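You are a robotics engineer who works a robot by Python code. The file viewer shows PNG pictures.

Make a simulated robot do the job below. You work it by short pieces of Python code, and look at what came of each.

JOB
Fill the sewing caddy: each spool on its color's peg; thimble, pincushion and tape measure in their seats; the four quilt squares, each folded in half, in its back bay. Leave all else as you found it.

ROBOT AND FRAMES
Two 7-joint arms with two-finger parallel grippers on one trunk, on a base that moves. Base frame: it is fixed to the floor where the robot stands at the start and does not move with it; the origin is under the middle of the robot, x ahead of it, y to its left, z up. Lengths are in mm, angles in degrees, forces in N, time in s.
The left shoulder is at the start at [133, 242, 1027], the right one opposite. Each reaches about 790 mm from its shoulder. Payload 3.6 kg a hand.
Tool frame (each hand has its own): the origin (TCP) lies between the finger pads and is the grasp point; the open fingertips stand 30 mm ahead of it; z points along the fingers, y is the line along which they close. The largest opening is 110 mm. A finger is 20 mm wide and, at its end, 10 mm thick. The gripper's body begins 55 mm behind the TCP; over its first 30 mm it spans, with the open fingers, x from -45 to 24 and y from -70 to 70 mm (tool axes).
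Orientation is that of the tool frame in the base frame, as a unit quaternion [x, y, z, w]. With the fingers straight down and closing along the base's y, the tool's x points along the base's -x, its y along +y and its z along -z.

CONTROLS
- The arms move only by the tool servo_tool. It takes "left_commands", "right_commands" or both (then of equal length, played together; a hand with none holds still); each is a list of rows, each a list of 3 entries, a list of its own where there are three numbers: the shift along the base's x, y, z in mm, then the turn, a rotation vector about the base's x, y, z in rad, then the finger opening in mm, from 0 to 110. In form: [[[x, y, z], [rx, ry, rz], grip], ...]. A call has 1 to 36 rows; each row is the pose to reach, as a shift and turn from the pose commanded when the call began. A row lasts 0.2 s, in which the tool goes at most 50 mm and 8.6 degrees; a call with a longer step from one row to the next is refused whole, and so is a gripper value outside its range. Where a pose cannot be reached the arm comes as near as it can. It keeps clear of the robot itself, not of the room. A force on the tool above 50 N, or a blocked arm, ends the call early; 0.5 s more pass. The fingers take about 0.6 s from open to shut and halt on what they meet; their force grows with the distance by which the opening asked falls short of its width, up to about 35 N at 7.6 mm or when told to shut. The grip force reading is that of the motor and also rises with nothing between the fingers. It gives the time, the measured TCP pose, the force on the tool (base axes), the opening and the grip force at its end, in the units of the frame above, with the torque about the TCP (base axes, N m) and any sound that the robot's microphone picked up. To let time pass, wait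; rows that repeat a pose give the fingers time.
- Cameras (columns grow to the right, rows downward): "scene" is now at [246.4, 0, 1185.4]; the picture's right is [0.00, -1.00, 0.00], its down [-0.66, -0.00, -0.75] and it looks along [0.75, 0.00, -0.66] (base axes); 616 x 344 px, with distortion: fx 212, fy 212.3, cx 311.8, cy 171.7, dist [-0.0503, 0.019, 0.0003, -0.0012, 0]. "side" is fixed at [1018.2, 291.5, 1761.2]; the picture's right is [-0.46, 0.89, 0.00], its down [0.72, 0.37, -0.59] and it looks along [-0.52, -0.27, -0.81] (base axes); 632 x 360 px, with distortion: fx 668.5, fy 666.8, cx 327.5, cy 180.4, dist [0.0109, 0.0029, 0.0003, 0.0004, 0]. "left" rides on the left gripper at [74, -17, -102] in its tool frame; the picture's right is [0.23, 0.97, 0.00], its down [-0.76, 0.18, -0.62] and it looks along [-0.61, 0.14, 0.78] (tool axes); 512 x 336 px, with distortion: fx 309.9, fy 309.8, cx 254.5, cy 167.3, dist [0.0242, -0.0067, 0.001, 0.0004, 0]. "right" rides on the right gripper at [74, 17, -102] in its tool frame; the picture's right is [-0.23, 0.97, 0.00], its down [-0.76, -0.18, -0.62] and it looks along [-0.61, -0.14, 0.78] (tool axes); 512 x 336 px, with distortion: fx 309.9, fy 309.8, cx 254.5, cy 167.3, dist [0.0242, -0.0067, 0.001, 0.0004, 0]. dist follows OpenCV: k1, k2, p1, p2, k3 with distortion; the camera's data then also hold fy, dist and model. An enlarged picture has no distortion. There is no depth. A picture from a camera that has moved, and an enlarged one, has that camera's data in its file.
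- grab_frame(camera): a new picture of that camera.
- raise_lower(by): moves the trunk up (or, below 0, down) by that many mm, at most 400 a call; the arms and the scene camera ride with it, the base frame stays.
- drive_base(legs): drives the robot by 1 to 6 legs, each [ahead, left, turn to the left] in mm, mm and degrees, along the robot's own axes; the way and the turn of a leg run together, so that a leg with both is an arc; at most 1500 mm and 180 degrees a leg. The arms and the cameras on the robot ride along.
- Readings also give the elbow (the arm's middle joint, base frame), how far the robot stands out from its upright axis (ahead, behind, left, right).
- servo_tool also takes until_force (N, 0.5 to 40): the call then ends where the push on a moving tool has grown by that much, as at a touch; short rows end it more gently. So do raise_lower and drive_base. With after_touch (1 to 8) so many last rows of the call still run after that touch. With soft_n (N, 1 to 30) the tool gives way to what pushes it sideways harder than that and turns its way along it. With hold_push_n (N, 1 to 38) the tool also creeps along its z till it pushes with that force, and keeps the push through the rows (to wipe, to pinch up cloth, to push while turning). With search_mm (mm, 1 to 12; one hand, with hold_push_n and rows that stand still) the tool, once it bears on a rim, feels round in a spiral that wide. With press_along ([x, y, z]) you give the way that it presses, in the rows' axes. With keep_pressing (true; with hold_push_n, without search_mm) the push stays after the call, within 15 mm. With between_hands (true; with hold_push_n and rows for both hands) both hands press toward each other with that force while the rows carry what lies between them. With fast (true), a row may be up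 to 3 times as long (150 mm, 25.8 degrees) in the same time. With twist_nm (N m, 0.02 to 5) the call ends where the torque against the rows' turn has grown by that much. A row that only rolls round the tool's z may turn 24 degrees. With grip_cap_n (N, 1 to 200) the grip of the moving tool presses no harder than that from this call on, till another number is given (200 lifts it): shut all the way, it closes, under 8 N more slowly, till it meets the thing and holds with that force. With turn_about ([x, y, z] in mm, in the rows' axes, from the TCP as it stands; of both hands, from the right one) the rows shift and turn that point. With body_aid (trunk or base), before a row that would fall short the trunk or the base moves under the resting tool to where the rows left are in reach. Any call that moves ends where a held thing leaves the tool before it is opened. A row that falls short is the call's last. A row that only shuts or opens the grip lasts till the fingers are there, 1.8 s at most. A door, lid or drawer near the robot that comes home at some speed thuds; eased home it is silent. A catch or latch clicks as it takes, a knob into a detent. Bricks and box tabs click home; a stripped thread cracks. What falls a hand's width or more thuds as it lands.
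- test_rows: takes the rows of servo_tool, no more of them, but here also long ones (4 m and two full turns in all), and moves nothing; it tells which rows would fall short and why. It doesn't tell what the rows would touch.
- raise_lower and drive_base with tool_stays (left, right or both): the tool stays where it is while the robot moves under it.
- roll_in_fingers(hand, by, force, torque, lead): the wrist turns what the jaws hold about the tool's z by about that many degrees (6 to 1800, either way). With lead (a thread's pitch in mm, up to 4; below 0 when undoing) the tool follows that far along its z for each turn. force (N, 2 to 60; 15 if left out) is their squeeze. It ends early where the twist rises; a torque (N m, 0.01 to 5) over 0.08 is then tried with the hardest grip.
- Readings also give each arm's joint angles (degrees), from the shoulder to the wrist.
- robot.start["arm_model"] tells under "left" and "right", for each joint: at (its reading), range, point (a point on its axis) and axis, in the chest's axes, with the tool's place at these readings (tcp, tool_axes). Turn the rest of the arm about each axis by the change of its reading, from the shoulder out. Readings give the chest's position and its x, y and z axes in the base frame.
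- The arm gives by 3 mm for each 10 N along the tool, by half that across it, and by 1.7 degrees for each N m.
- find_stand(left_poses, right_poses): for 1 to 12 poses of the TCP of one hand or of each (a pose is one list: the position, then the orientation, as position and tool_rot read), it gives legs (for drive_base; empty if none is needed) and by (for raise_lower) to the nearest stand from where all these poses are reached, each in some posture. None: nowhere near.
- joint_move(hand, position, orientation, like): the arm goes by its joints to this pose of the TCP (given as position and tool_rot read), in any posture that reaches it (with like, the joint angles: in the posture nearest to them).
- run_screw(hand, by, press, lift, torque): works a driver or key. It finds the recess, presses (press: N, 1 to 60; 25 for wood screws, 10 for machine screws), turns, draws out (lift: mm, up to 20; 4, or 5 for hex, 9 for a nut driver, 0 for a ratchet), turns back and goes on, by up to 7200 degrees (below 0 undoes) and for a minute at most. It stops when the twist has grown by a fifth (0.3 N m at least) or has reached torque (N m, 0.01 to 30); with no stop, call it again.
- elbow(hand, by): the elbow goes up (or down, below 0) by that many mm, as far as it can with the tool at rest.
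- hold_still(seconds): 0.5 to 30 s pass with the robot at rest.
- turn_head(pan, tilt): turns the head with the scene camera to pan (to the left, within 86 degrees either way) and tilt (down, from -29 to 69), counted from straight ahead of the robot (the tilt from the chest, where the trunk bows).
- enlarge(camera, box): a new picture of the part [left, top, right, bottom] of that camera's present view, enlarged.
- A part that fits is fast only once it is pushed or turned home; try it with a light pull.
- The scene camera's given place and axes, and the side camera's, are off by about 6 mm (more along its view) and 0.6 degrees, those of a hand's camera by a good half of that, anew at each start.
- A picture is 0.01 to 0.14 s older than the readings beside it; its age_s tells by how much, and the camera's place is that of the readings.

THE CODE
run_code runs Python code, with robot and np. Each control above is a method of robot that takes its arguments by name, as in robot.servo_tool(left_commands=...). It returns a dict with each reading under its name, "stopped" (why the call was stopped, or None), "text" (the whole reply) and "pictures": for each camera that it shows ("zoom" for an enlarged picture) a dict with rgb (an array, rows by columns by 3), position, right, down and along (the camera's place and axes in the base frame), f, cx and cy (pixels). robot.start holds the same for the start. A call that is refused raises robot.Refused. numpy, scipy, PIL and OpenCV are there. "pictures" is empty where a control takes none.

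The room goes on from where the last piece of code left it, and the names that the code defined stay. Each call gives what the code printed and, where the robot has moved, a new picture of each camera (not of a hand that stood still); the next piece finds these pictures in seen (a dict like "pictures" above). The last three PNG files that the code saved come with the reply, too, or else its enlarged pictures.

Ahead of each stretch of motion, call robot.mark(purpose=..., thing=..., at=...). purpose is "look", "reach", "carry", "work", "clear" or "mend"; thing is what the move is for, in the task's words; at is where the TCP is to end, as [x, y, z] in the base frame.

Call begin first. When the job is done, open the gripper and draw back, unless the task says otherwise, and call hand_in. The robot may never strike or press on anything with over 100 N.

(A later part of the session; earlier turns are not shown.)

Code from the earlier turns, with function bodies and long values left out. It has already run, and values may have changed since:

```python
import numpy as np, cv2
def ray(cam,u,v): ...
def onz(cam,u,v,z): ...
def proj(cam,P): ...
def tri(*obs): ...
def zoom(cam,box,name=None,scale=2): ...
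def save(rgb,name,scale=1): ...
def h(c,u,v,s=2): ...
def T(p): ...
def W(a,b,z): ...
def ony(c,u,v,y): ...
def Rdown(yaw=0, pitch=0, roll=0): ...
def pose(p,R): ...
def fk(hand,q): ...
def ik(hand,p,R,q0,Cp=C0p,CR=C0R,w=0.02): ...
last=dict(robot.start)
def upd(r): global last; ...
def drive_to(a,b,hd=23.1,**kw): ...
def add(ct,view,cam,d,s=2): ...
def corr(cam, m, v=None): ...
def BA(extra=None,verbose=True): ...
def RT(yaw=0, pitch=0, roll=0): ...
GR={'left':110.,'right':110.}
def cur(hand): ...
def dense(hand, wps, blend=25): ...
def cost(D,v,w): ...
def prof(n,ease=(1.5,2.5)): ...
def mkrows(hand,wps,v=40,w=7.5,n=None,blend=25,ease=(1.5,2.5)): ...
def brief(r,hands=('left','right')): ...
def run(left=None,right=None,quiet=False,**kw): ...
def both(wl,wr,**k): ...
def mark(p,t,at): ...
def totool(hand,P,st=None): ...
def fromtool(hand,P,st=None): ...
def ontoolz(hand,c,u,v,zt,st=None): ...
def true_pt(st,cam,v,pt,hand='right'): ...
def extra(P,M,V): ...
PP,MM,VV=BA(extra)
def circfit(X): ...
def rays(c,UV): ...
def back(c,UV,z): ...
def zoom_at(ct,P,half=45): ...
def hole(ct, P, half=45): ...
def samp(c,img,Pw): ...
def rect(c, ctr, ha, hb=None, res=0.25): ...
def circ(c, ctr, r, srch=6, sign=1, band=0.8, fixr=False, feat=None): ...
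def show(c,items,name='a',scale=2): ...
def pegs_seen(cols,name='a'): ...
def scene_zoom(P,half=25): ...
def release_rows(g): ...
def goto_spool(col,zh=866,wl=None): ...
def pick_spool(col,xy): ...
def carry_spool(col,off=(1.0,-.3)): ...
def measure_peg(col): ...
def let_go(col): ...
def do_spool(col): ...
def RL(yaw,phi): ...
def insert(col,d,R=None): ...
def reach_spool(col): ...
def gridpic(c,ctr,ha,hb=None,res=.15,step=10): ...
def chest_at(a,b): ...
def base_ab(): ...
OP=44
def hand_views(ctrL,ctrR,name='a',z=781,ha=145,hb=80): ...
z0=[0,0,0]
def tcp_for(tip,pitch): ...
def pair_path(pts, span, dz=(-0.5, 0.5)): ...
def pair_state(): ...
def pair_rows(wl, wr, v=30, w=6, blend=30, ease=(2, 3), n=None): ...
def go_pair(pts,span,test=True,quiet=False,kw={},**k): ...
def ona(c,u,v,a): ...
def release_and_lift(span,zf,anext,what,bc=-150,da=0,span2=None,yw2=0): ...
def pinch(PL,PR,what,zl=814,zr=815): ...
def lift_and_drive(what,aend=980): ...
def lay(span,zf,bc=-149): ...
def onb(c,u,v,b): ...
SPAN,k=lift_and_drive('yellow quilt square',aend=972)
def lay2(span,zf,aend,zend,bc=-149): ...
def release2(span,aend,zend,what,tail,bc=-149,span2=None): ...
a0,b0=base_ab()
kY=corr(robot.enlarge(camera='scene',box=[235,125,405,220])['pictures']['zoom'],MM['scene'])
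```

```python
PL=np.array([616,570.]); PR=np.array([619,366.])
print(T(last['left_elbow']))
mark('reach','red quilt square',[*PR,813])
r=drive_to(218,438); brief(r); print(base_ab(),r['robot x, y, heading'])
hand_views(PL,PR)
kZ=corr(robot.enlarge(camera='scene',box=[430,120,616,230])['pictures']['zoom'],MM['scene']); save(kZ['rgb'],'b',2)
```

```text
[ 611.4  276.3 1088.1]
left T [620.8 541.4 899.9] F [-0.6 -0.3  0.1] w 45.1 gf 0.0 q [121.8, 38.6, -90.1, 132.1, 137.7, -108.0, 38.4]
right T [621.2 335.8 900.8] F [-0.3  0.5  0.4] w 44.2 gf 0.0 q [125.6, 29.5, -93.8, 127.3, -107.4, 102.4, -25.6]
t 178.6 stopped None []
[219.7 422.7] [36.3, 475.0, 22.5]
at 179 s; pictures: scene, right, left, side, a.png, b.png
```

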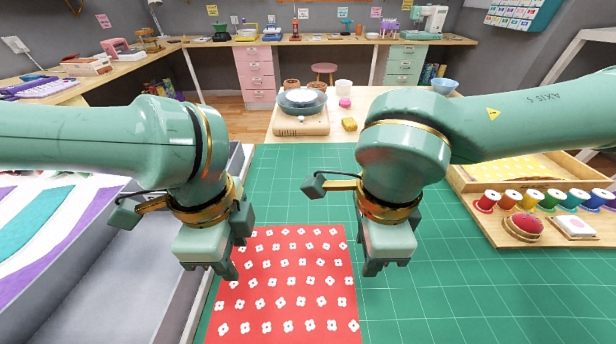

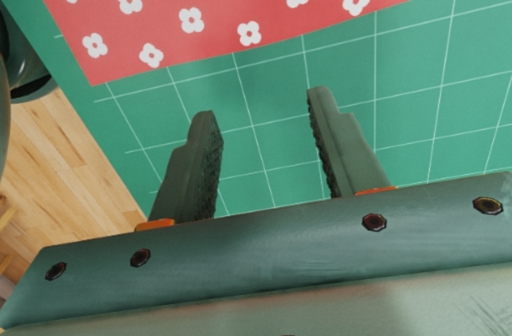

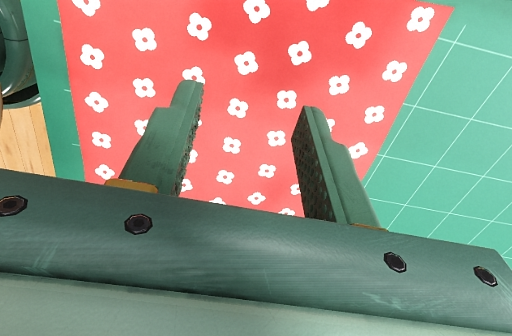

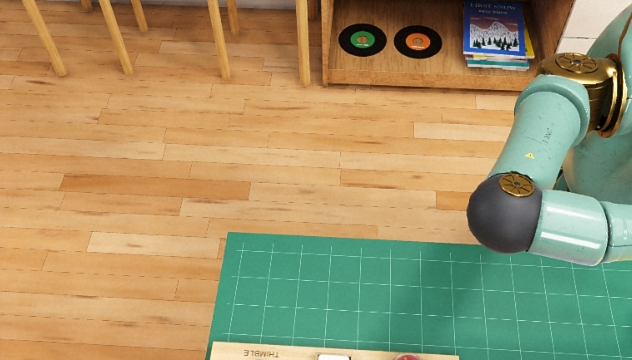

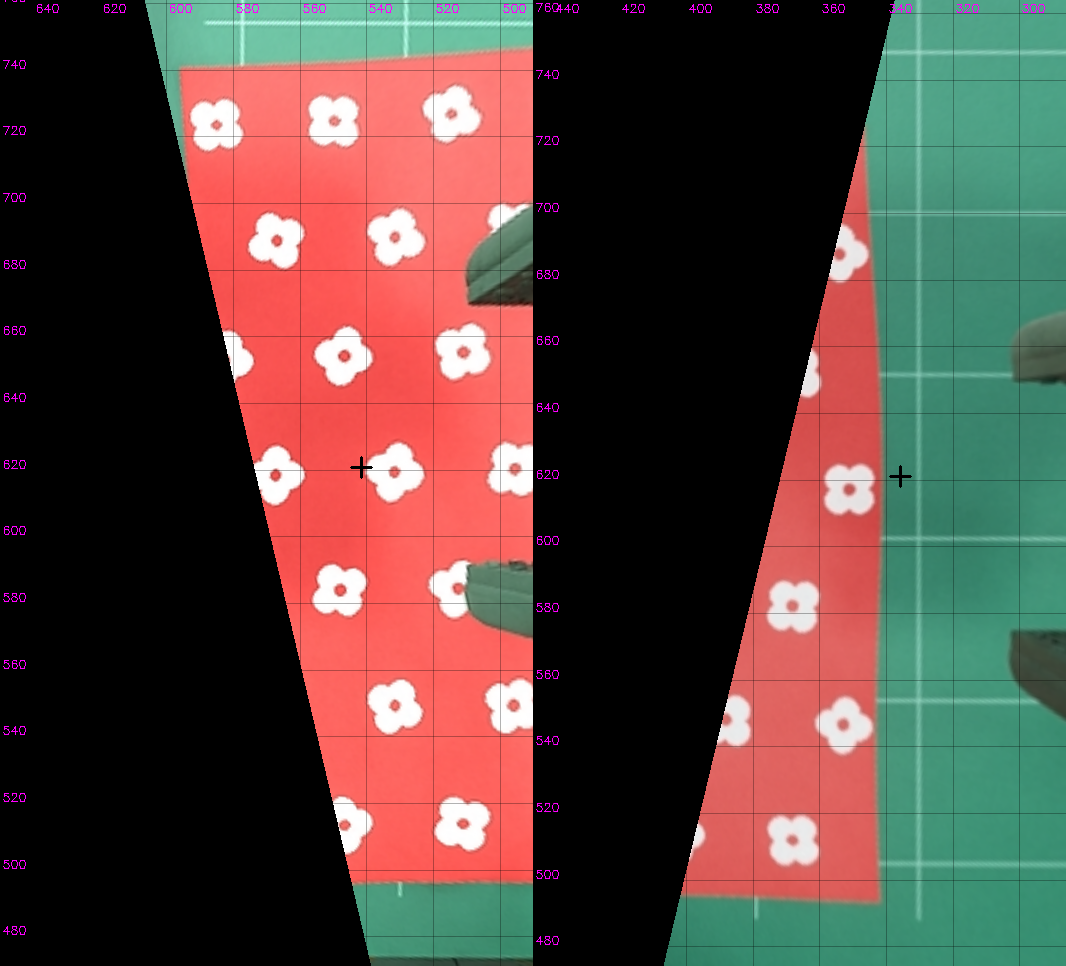

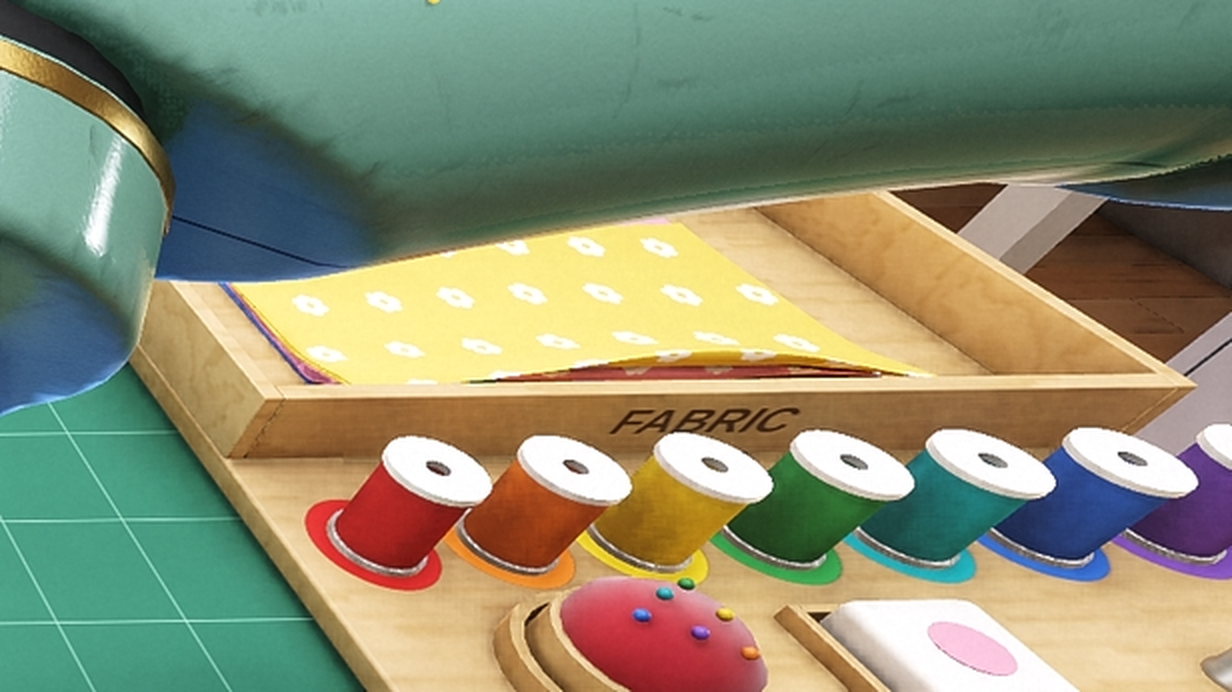

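```python
r=pinch(np.array([618.5,570.]),np.array([617.7,364.]),'red quilt square',zl=813.5,zr=814.5)
zoom('left',[100,0,420,210],'a'); zoom('right',[100,0,420,210],'b');
```

```text
left T [619.1 570.6 813.1] F [-0.2 -0.2  0. ] w 45.1 gf 0.1 q [107.8, 44.8, -94.9, 136.1, 118.7, -104.8, 35.0]
right T [617.8 364.9 813.8] F [-0.3  0.3  0.2] w 44.2 gf 0.2 q [115.3, 22.6, -101.3, 125.4, -118.2, 95.0, -16.9]
t 180.4 stopped None ["left joints allow a turn about the tool's z of: [240.0, -150.0]", "right joints allow a turn about the tool's z of: [220.0, -160.0]"]
left T [618.4 570.4 812.1] F [0.4 0.5 7.8] w 43.8 gf 0.1 q [107.5, 44.8, -95.0, 136.1, 118.2, -104.6, 35.1]
right T [618.  364.9 813.3] F [ 0.9 -0.7  7. ] w 44.2 gf 0.1 q [115.2, 22.6, -101.4, 125.4, -118.5, 94.9, -16.8]
t 181.6 stopped None ["left joints allow a turn about the tool's z of: [240.0, -150.0]", "right joints allow a turn about the tool's z of: [220.0, -160.0]"]
left T [618.4 570.1 812.1] F [-0.3  0.4  6.5] w 1.9 gf 35.0 q [107.6, 44.7, -95.0, 136.0, 118.3, -104.5, 34.9]
right T [617.8 365.  813.3] F [-0.7 -0.3  6.7] w 1.9 gf 34.8 q [115.2, 22.6, -101.4, 125.5, -118.6, 94.9, -16.5]
t 184.2 stopped None ["left joints allow a turn about the tool's z of: [240.0, -150.0]", "right joints allow a turn about the tool's z of: [220.0, -160.0]"]
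at 184 s; pictures: scene, right, left, side, a.png, b.png
```

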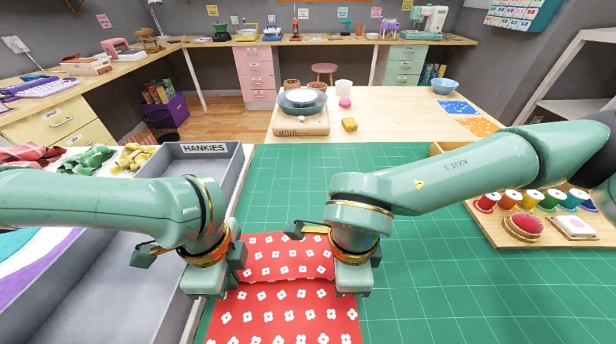

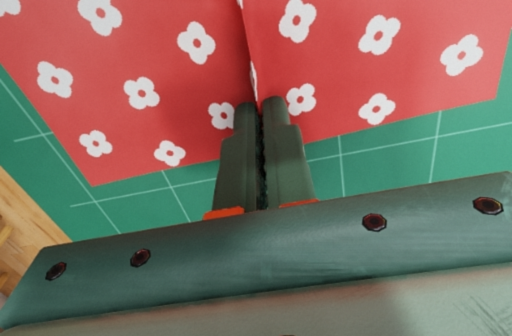

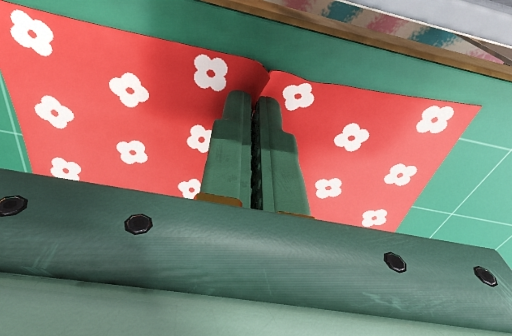

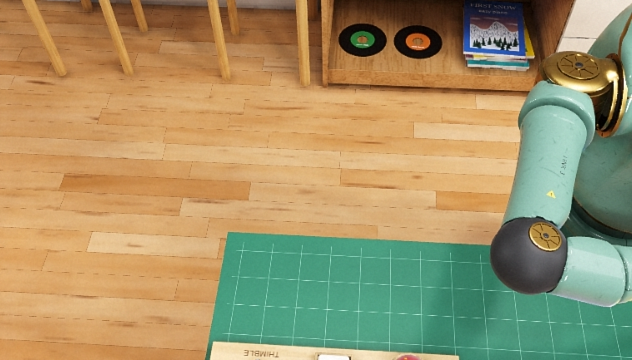

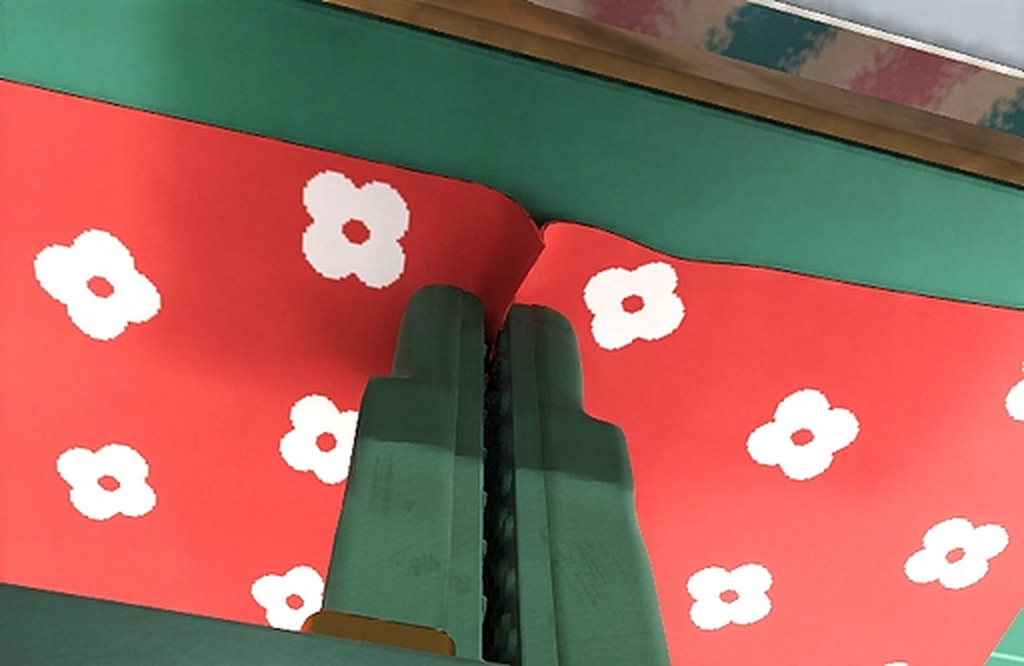

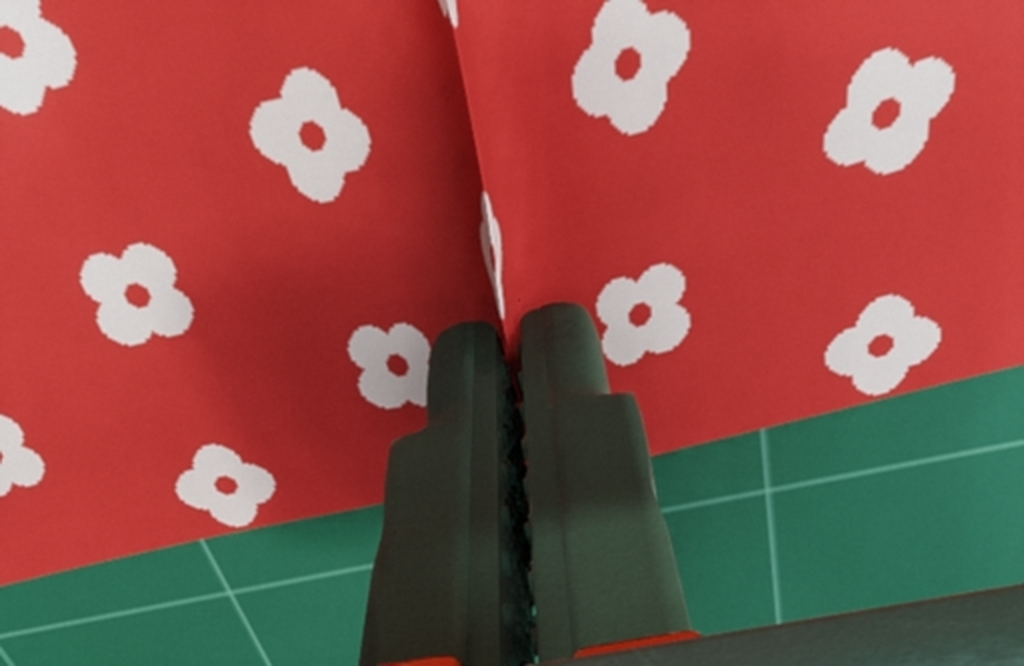

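```python
SPAN,k=lift_and_drive('red quilt square',aend=978)
```

```text
[618.1 467.5 812.7] 205.10294975938302 -0.17284712811237257
left T [967.8 -25.4 992.1] F [-0.2 -0.  -0.2] w 1.9 gf 35.6 q [118.0, 8.4, -76.8, 46.0, 108.3, -109.1, -18.1]
right T [ 970.2 -231.6  994.3] F [-0.4  0.7  0.1] w 1.9 gf 35.4 q [127.7, 5.0, -102.8, 42.0, -110.6, 94.9, -82.8]
t 191.9 stopped None []
[ 226.1 -136.2] [261.4, -36.6, 23.2]
at 192 s; pictures: scene, right, left, side, c.png, a.png, b.png
```

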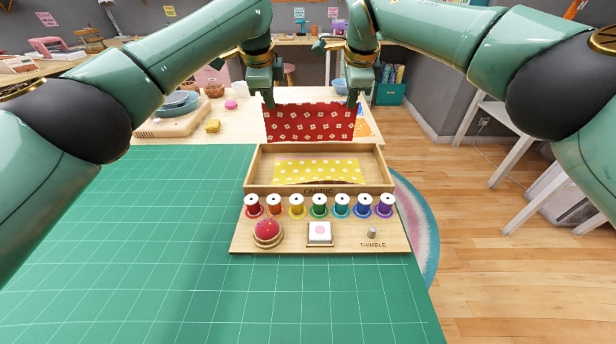

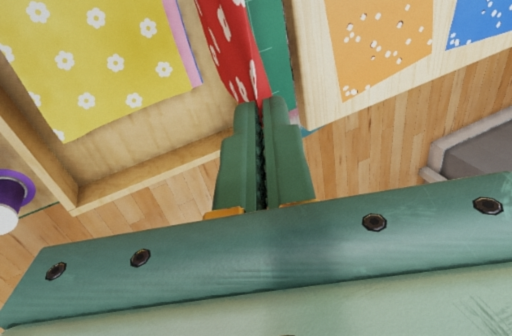

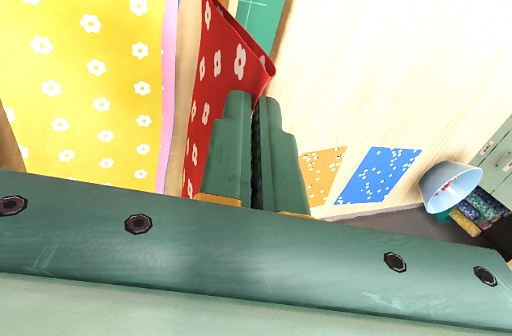

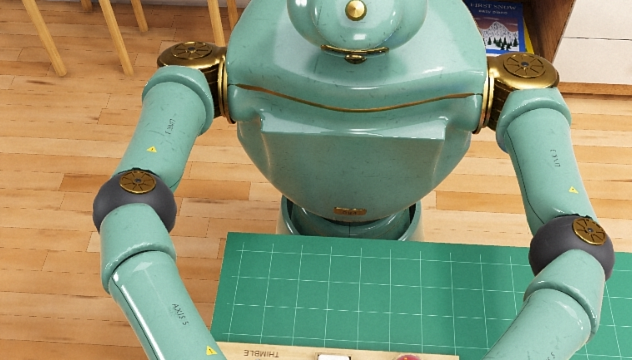

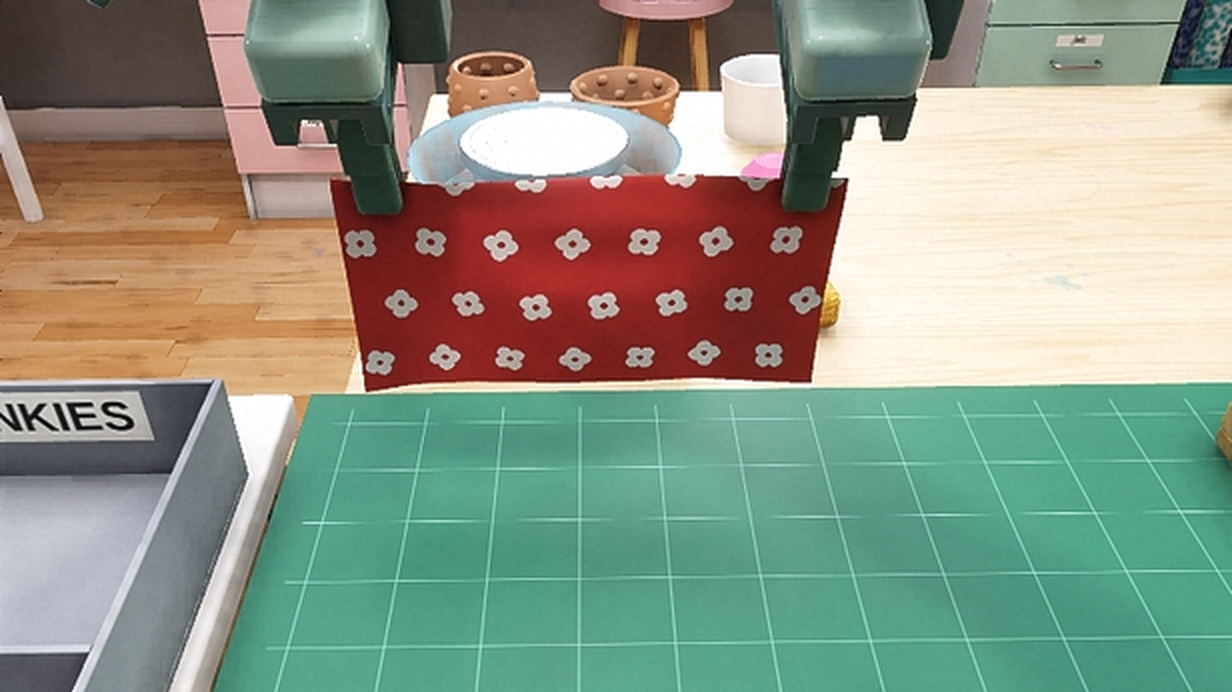

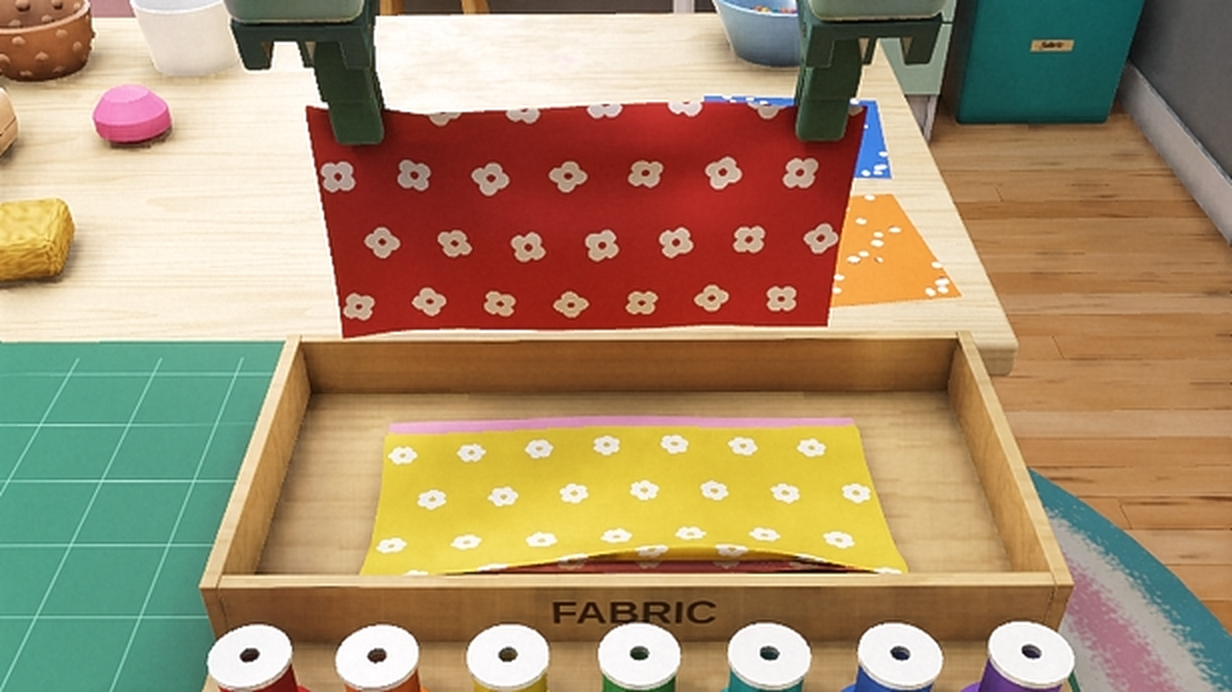

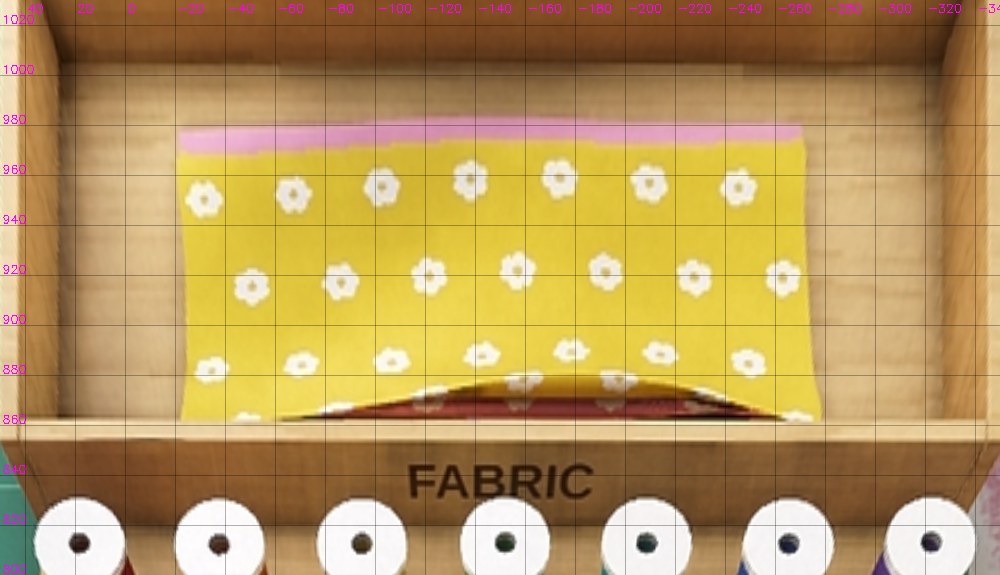

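```python
mark('carry','red quilt square',[847,-149-SPAN/2,846])
r=lay2(SPAN+.8,802,860,819)
k=zoom('scene',[220,120,410,230],'a'); zoom('left',[0,0,512,230],'b'); zoom('right',[0,0,512,230],'c');
```

```text
left T [847.3 -47.2 846.4] F [-0.5 -0.2  0.1] w 1.9 gf 35.3 q [104.2, 26.5, -86.0, 97.8, 94.6, -101.8, 13.3]
right T [ 847.2 -252.5  846.1] F [-0.3  0.4  0. ] w 1.9 gf 35.1 q [120.2, 28.4, -107.0, 99.8, -130.0, 82.8, -37.9]
t 195.2 stopped None ["left joints allow a turn about the tool's z of: [180.0, -160.0]", "right joints allow a turn about the tool's z of: [230.0, -150.0]"]
at 195 s; pictures: scene, right, left, side, a.png, b.png, c.png
```

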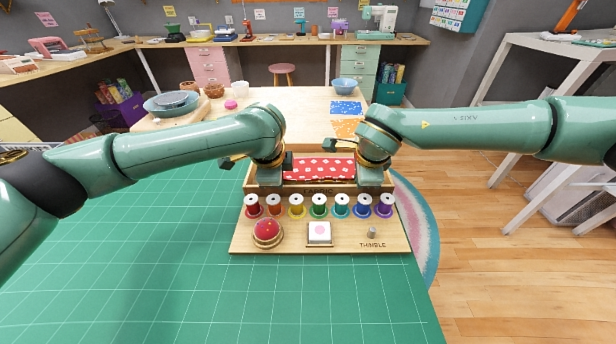

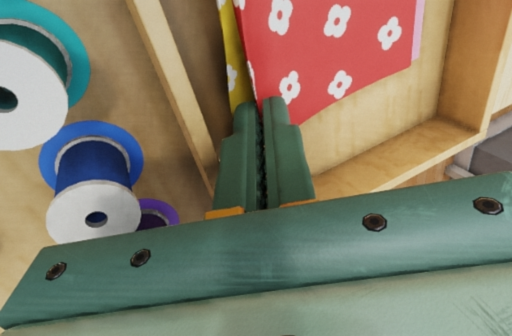

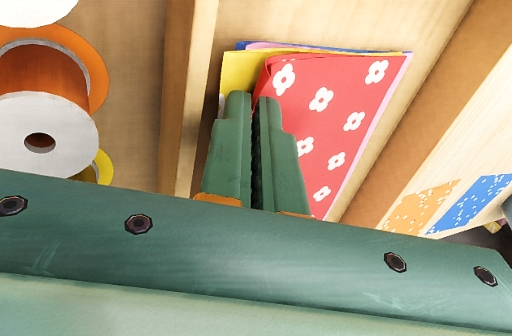

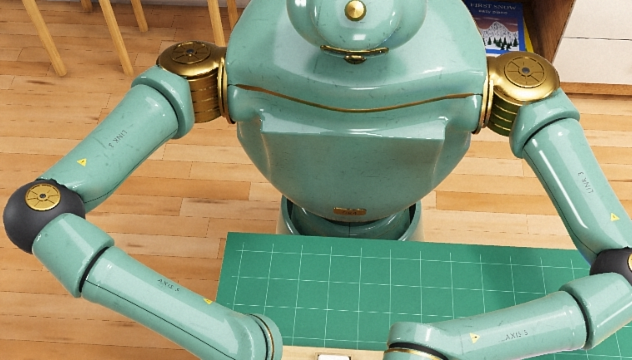

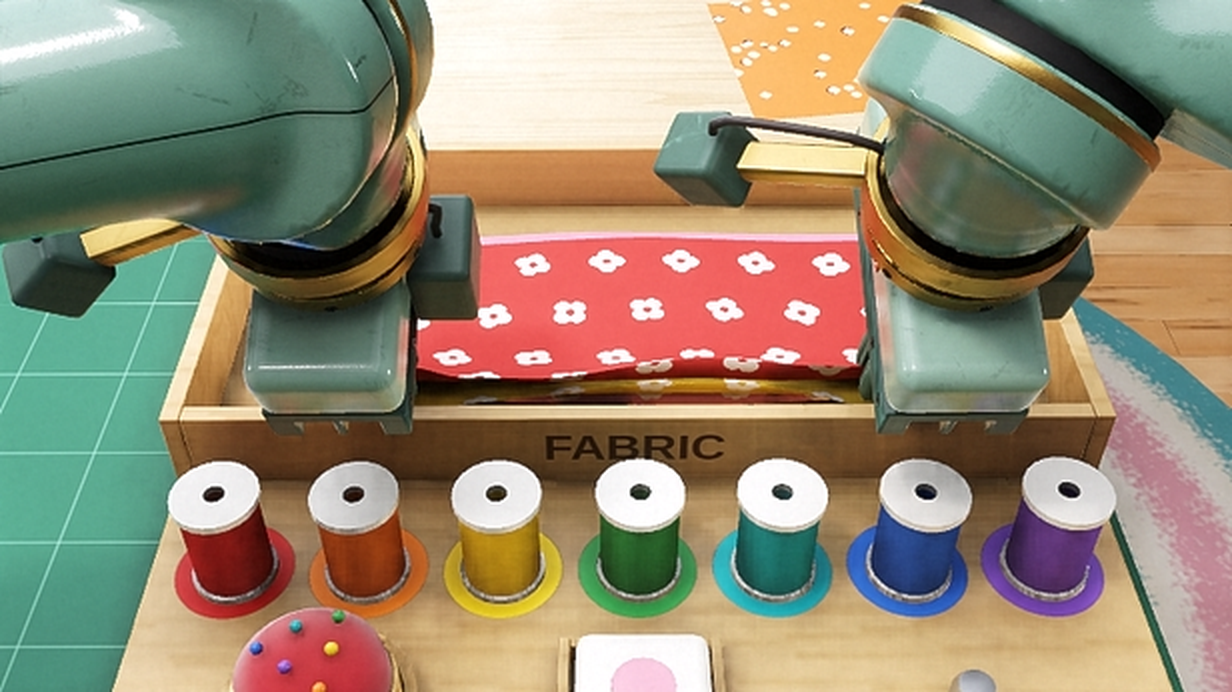

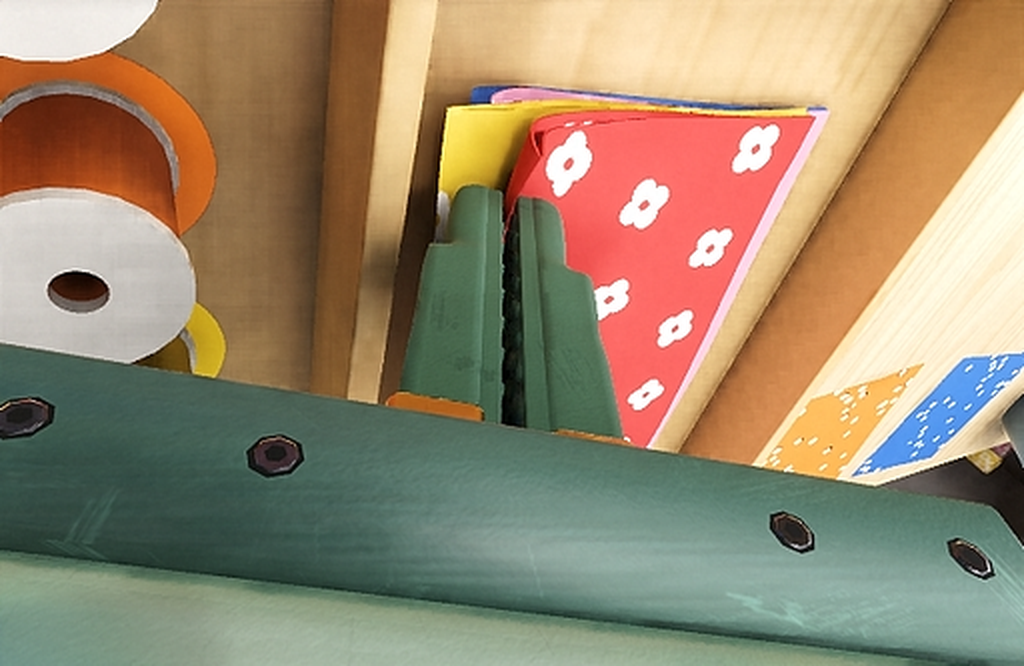

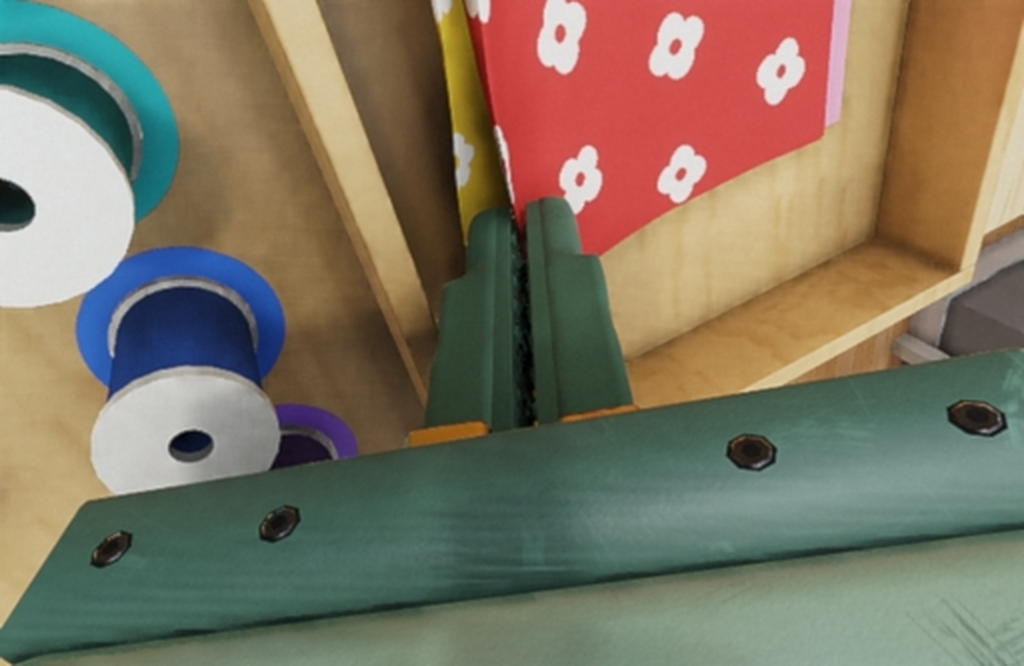

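```python
for hd in('left','right'): print(hd,T(cur(hd)[0]),last[hd+'_gripper_width'],GR[hd])
assert last['left_gripper_width']<4 and last['right_gripper_width']<4 and abs(T(cur('right')[0])[2]-846)<3
r=release2(SPAN,860,819,'red quilt square',[(850,-149,905,12,0,OP)],span2=SPAN+30)
kR=corr(robot.enlarge(camera='scene',box=[235,125,405,220])['pictures']['zoom'],MM['scene']); save(kR['rgb'],'a',2)
hl=corr(robot.enlarge(camera='left',box=[110,0,430,210])['pictures']['zoom'],MM['left']); save(hl['rgb'],'b',2)
hr=corr(robot.enlarge(camera='right',box=[110,0,430,210])['pictures']['zoom'],MM['right']); save(hr['rgb'],'c',2)
```

```text
left [847.3 -47.2 846.4] 1.9 0.0
right [ 847.2 -252.5  846.1] 1.9 0.0
left T [843.8 -31.4 934.1] F [-0.5 -0.1  0. ] w 44.8 gf 0.0 q [116.1, 24.7, -84.2, 86.4, 123.9, -114.6, 9.1]
right T [ 843.6 -266.3  934.7] F [-0.   0.4  0.2] w 44.8 gf 0.0 q [129.7, 27.2, -103.9, 88.5, -111.0, 96.5, -59.7]
t 197.9 stopped None ["left joints allow a turn about the tool's z of: [210.0, -200.0]", "right joints allow a turn about the tool's z of: [260.0, -110.0]"]
at 198 s; pictures: scene, right, left, side, a.png, b.png, c.png
```

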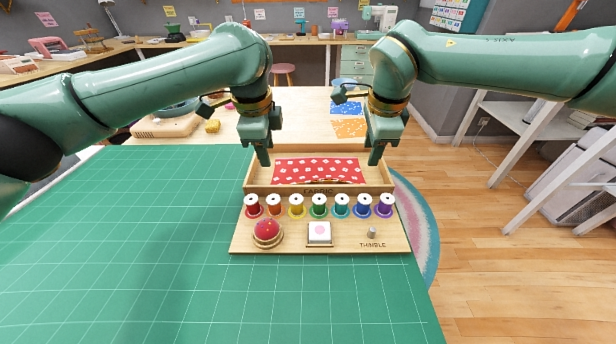

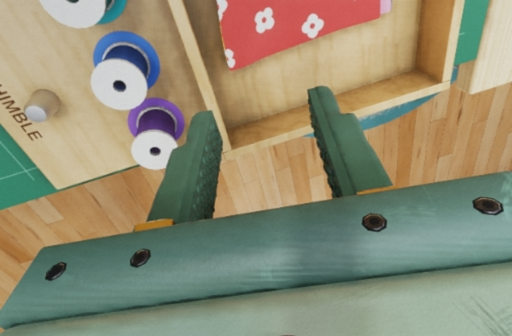

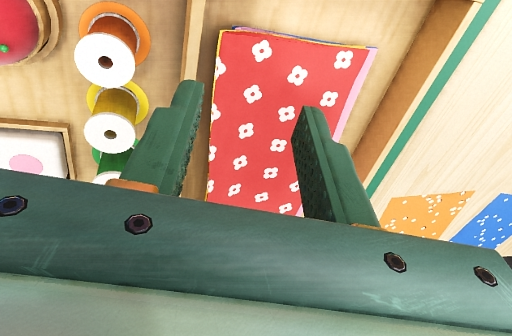

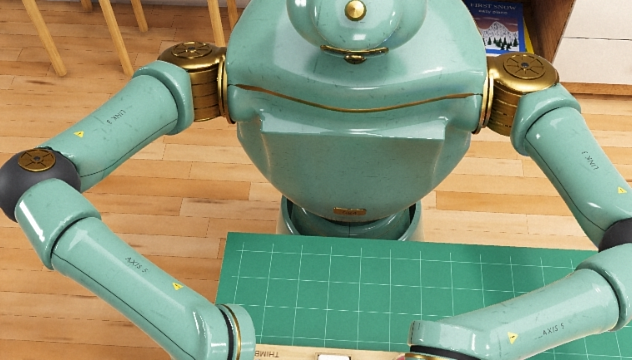

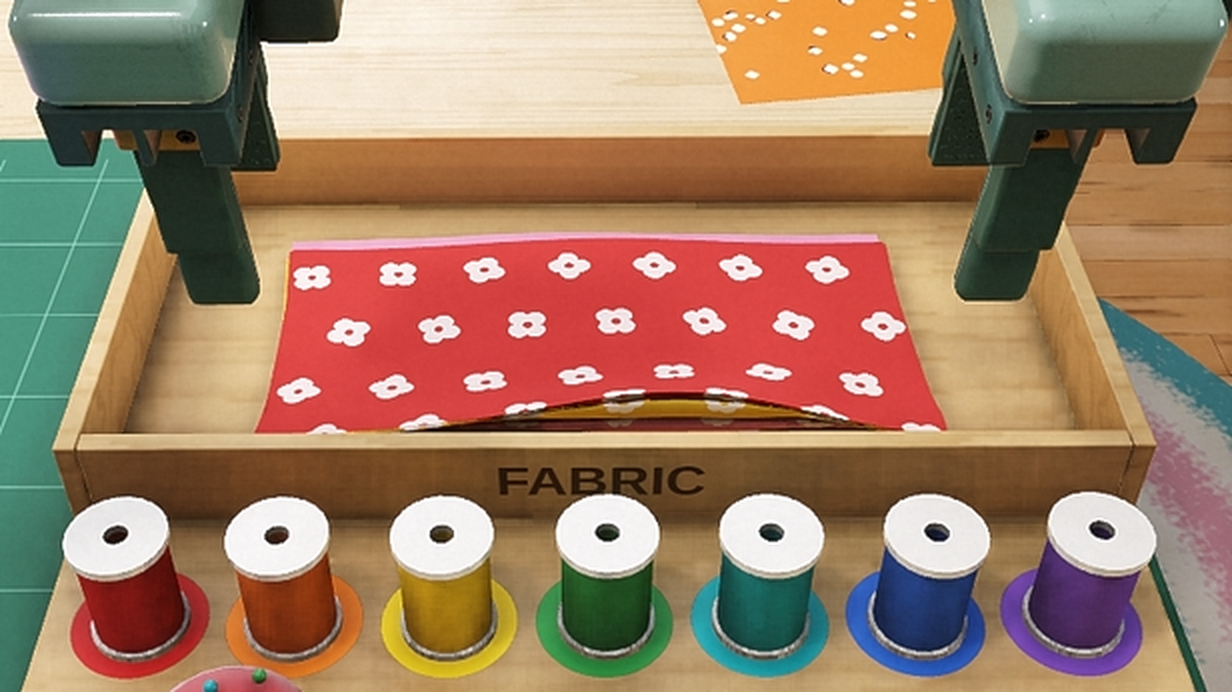

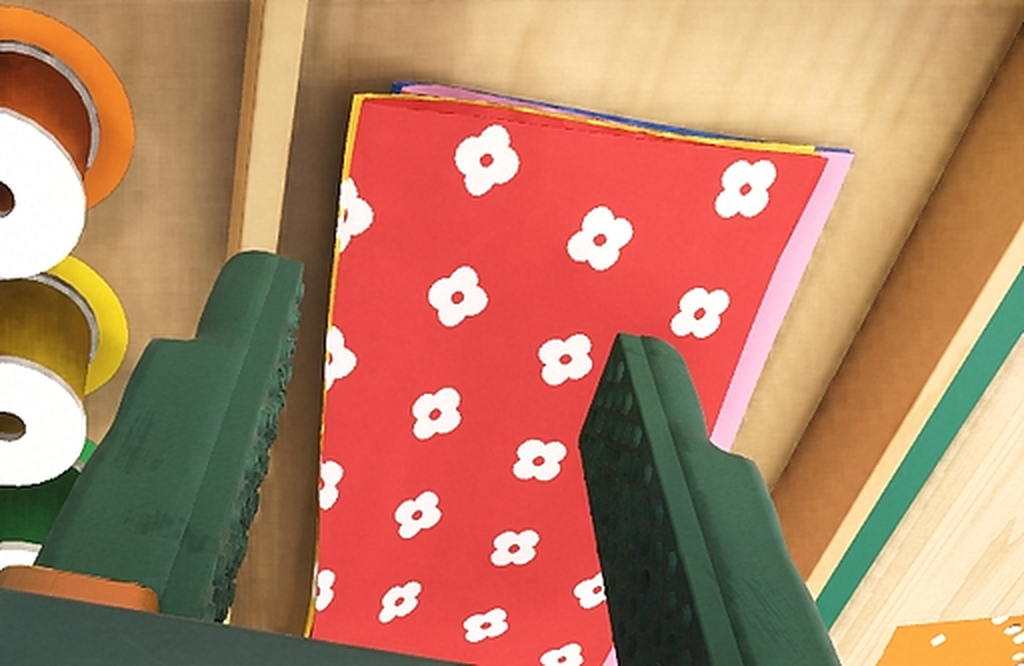

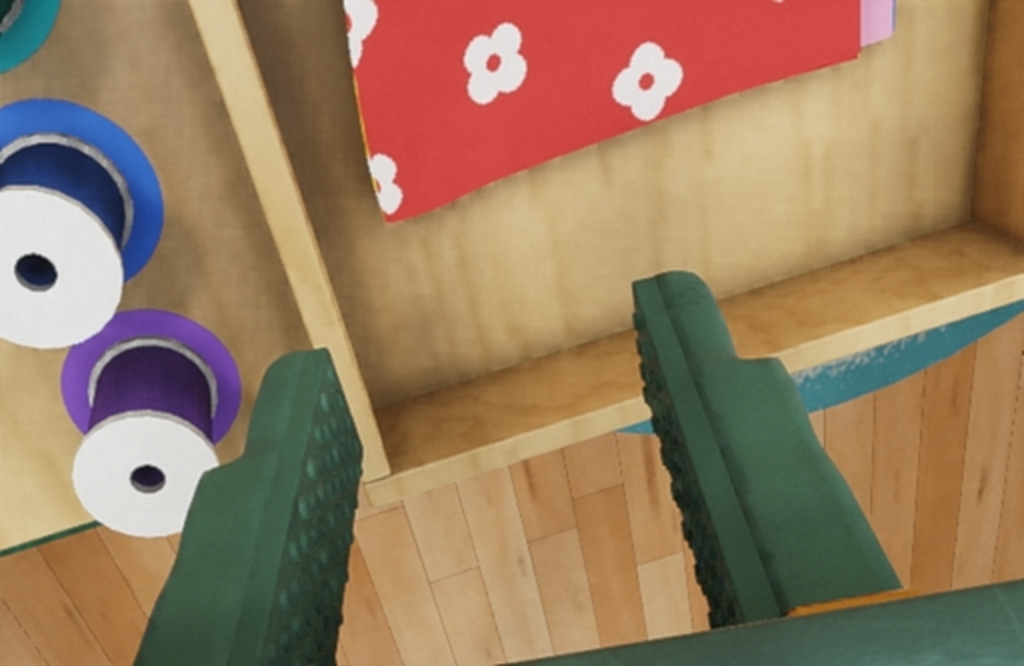

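```python
for nm,f,s in[('fold2',(423,423),(329,358)),('fold3',(526,410),(322,484)),('fold4',(625,395),(319,590)),('row1 1',(298,391),(487,160)),('row1 3',(486,381),(436,413)),('row1 4',(581,375),(418,515)),('row1 5',(674,371),(399,601)),('row2 1',(349,332),(600,238)),('row2 4',(615,321),(515,548)),('row3 1',(312,277),(745,189))]:
    p,e=tri(h(kR,*f),h(hl,*s)); print(nm,T(p),e)
print('fold5 at a=853',ona(*h(kR,728,393),853),' peak',ona(*h(kR,675,390),853))
kk=zoom('scene',[235,175,405,260],'a')
```

```text
fold2 [849.8 -87.  812. ] [0.2, 0.2]
fold3 [ 852.8 -123.8  815.5] [0.4, 0.4]
fold4 [ 856.4 -159.2  819.5] [0.6, 0.6]
row1 1 [881.9 -36.6 797.9] [0.5, 0.5]
row1 3 [ 884.4 -107.8  800.2] [0.4, 0.4]
row1 4 [ 886.3 -143.8  801.5] [0.5, 0.5]
row1 5 [ 887.  -179.   802.8] [0.5, 0.5]
row2 1 [917.5 -52.1 796.4] [0.5, 0.5]
row2 4 [ 922.4 -157.9  798. ] [1.0, 1.0]
row3 1 [952.5 -33.2 796.6] [0.7, 0.7]
fold5 at a=853 [ 853.  -195.1  822.8]  peak [ 853.  -176.3  824.3]
at 198 s; pictures: a.png
```

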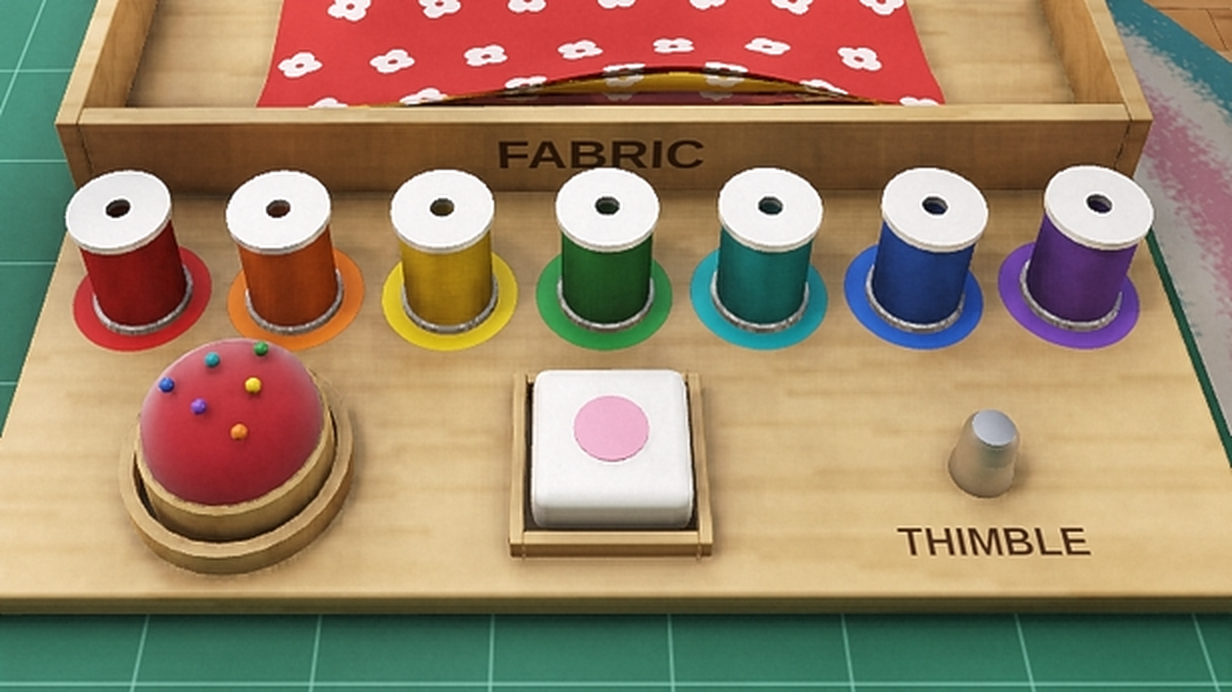

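```python
mark('work','quilt squares',[861,-176,830])
wl=[([780,10,960],RT(-90,5),70),([650,25,975],RT(-90),90)]
wr=[([856,-200,905],RT(-90,3),14),([862,-176,882],RT(-90),12),([862,-176,858],RT(-90),12)]
l,rr=both(wl,wr,blend=20,v=32)
t=robot.test_rows(left_commands=l,right_commands=rr)['text']; print(t); assert 'short' not in t
run(left=l,right=rr)
r=run(right=mkrows('right',[([859,-176,826],RT(-90),12)],v=6,ease=(1,1)),until_force=4)
zoom('right',[110,0,430,210],'a'); zoom('scene',[235,125,405,220],'b');
```

```text
every row is in reach
left T [649.8  24.7 974.8] F [-0.5  0.   0.3] w 89.6 gf 0.0 q [133.3, 44.6, -89.8, 123.9, 153.3, -116.5, 29.4]
right T [ 862.3 -175.6  857.6] F [-0.3  0.3  0.2] w 11.8 gf 0.1 q [118.6, 6.3, -105.2, 60.9, -104.4, 99.5, -67.9]
t 200.0 stopped None ["left joints allow a turn about the tool's z of: [220.0, -170.0]", "right joints allow a turn about the tool's z of: [250.0, -100.0]"]
right T [ 860.1 -176.7  840. ] F [-0.2  0.5  0.1] w 11.8 gf 0.0 q [117.0, 6.6, -105.7, 61.9, -105.2, 97.8, -66.8]
t 201.8 stopped stopped in row 6 (right hand): the force on the tool changed by as much as was asked; the commanded pose now lies on the row's line, as far along as the tool got ["right joints allow a turn about the tool's z of: [260.0, -100.0]", "stopped in row 6 (right hand): the force on the tool changed by as much as was asked; the commanded pose now lies on the row's line, as far along as the tool got"]
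at 202 s; pictures: scene, right, left, side, a.png, b.png
```

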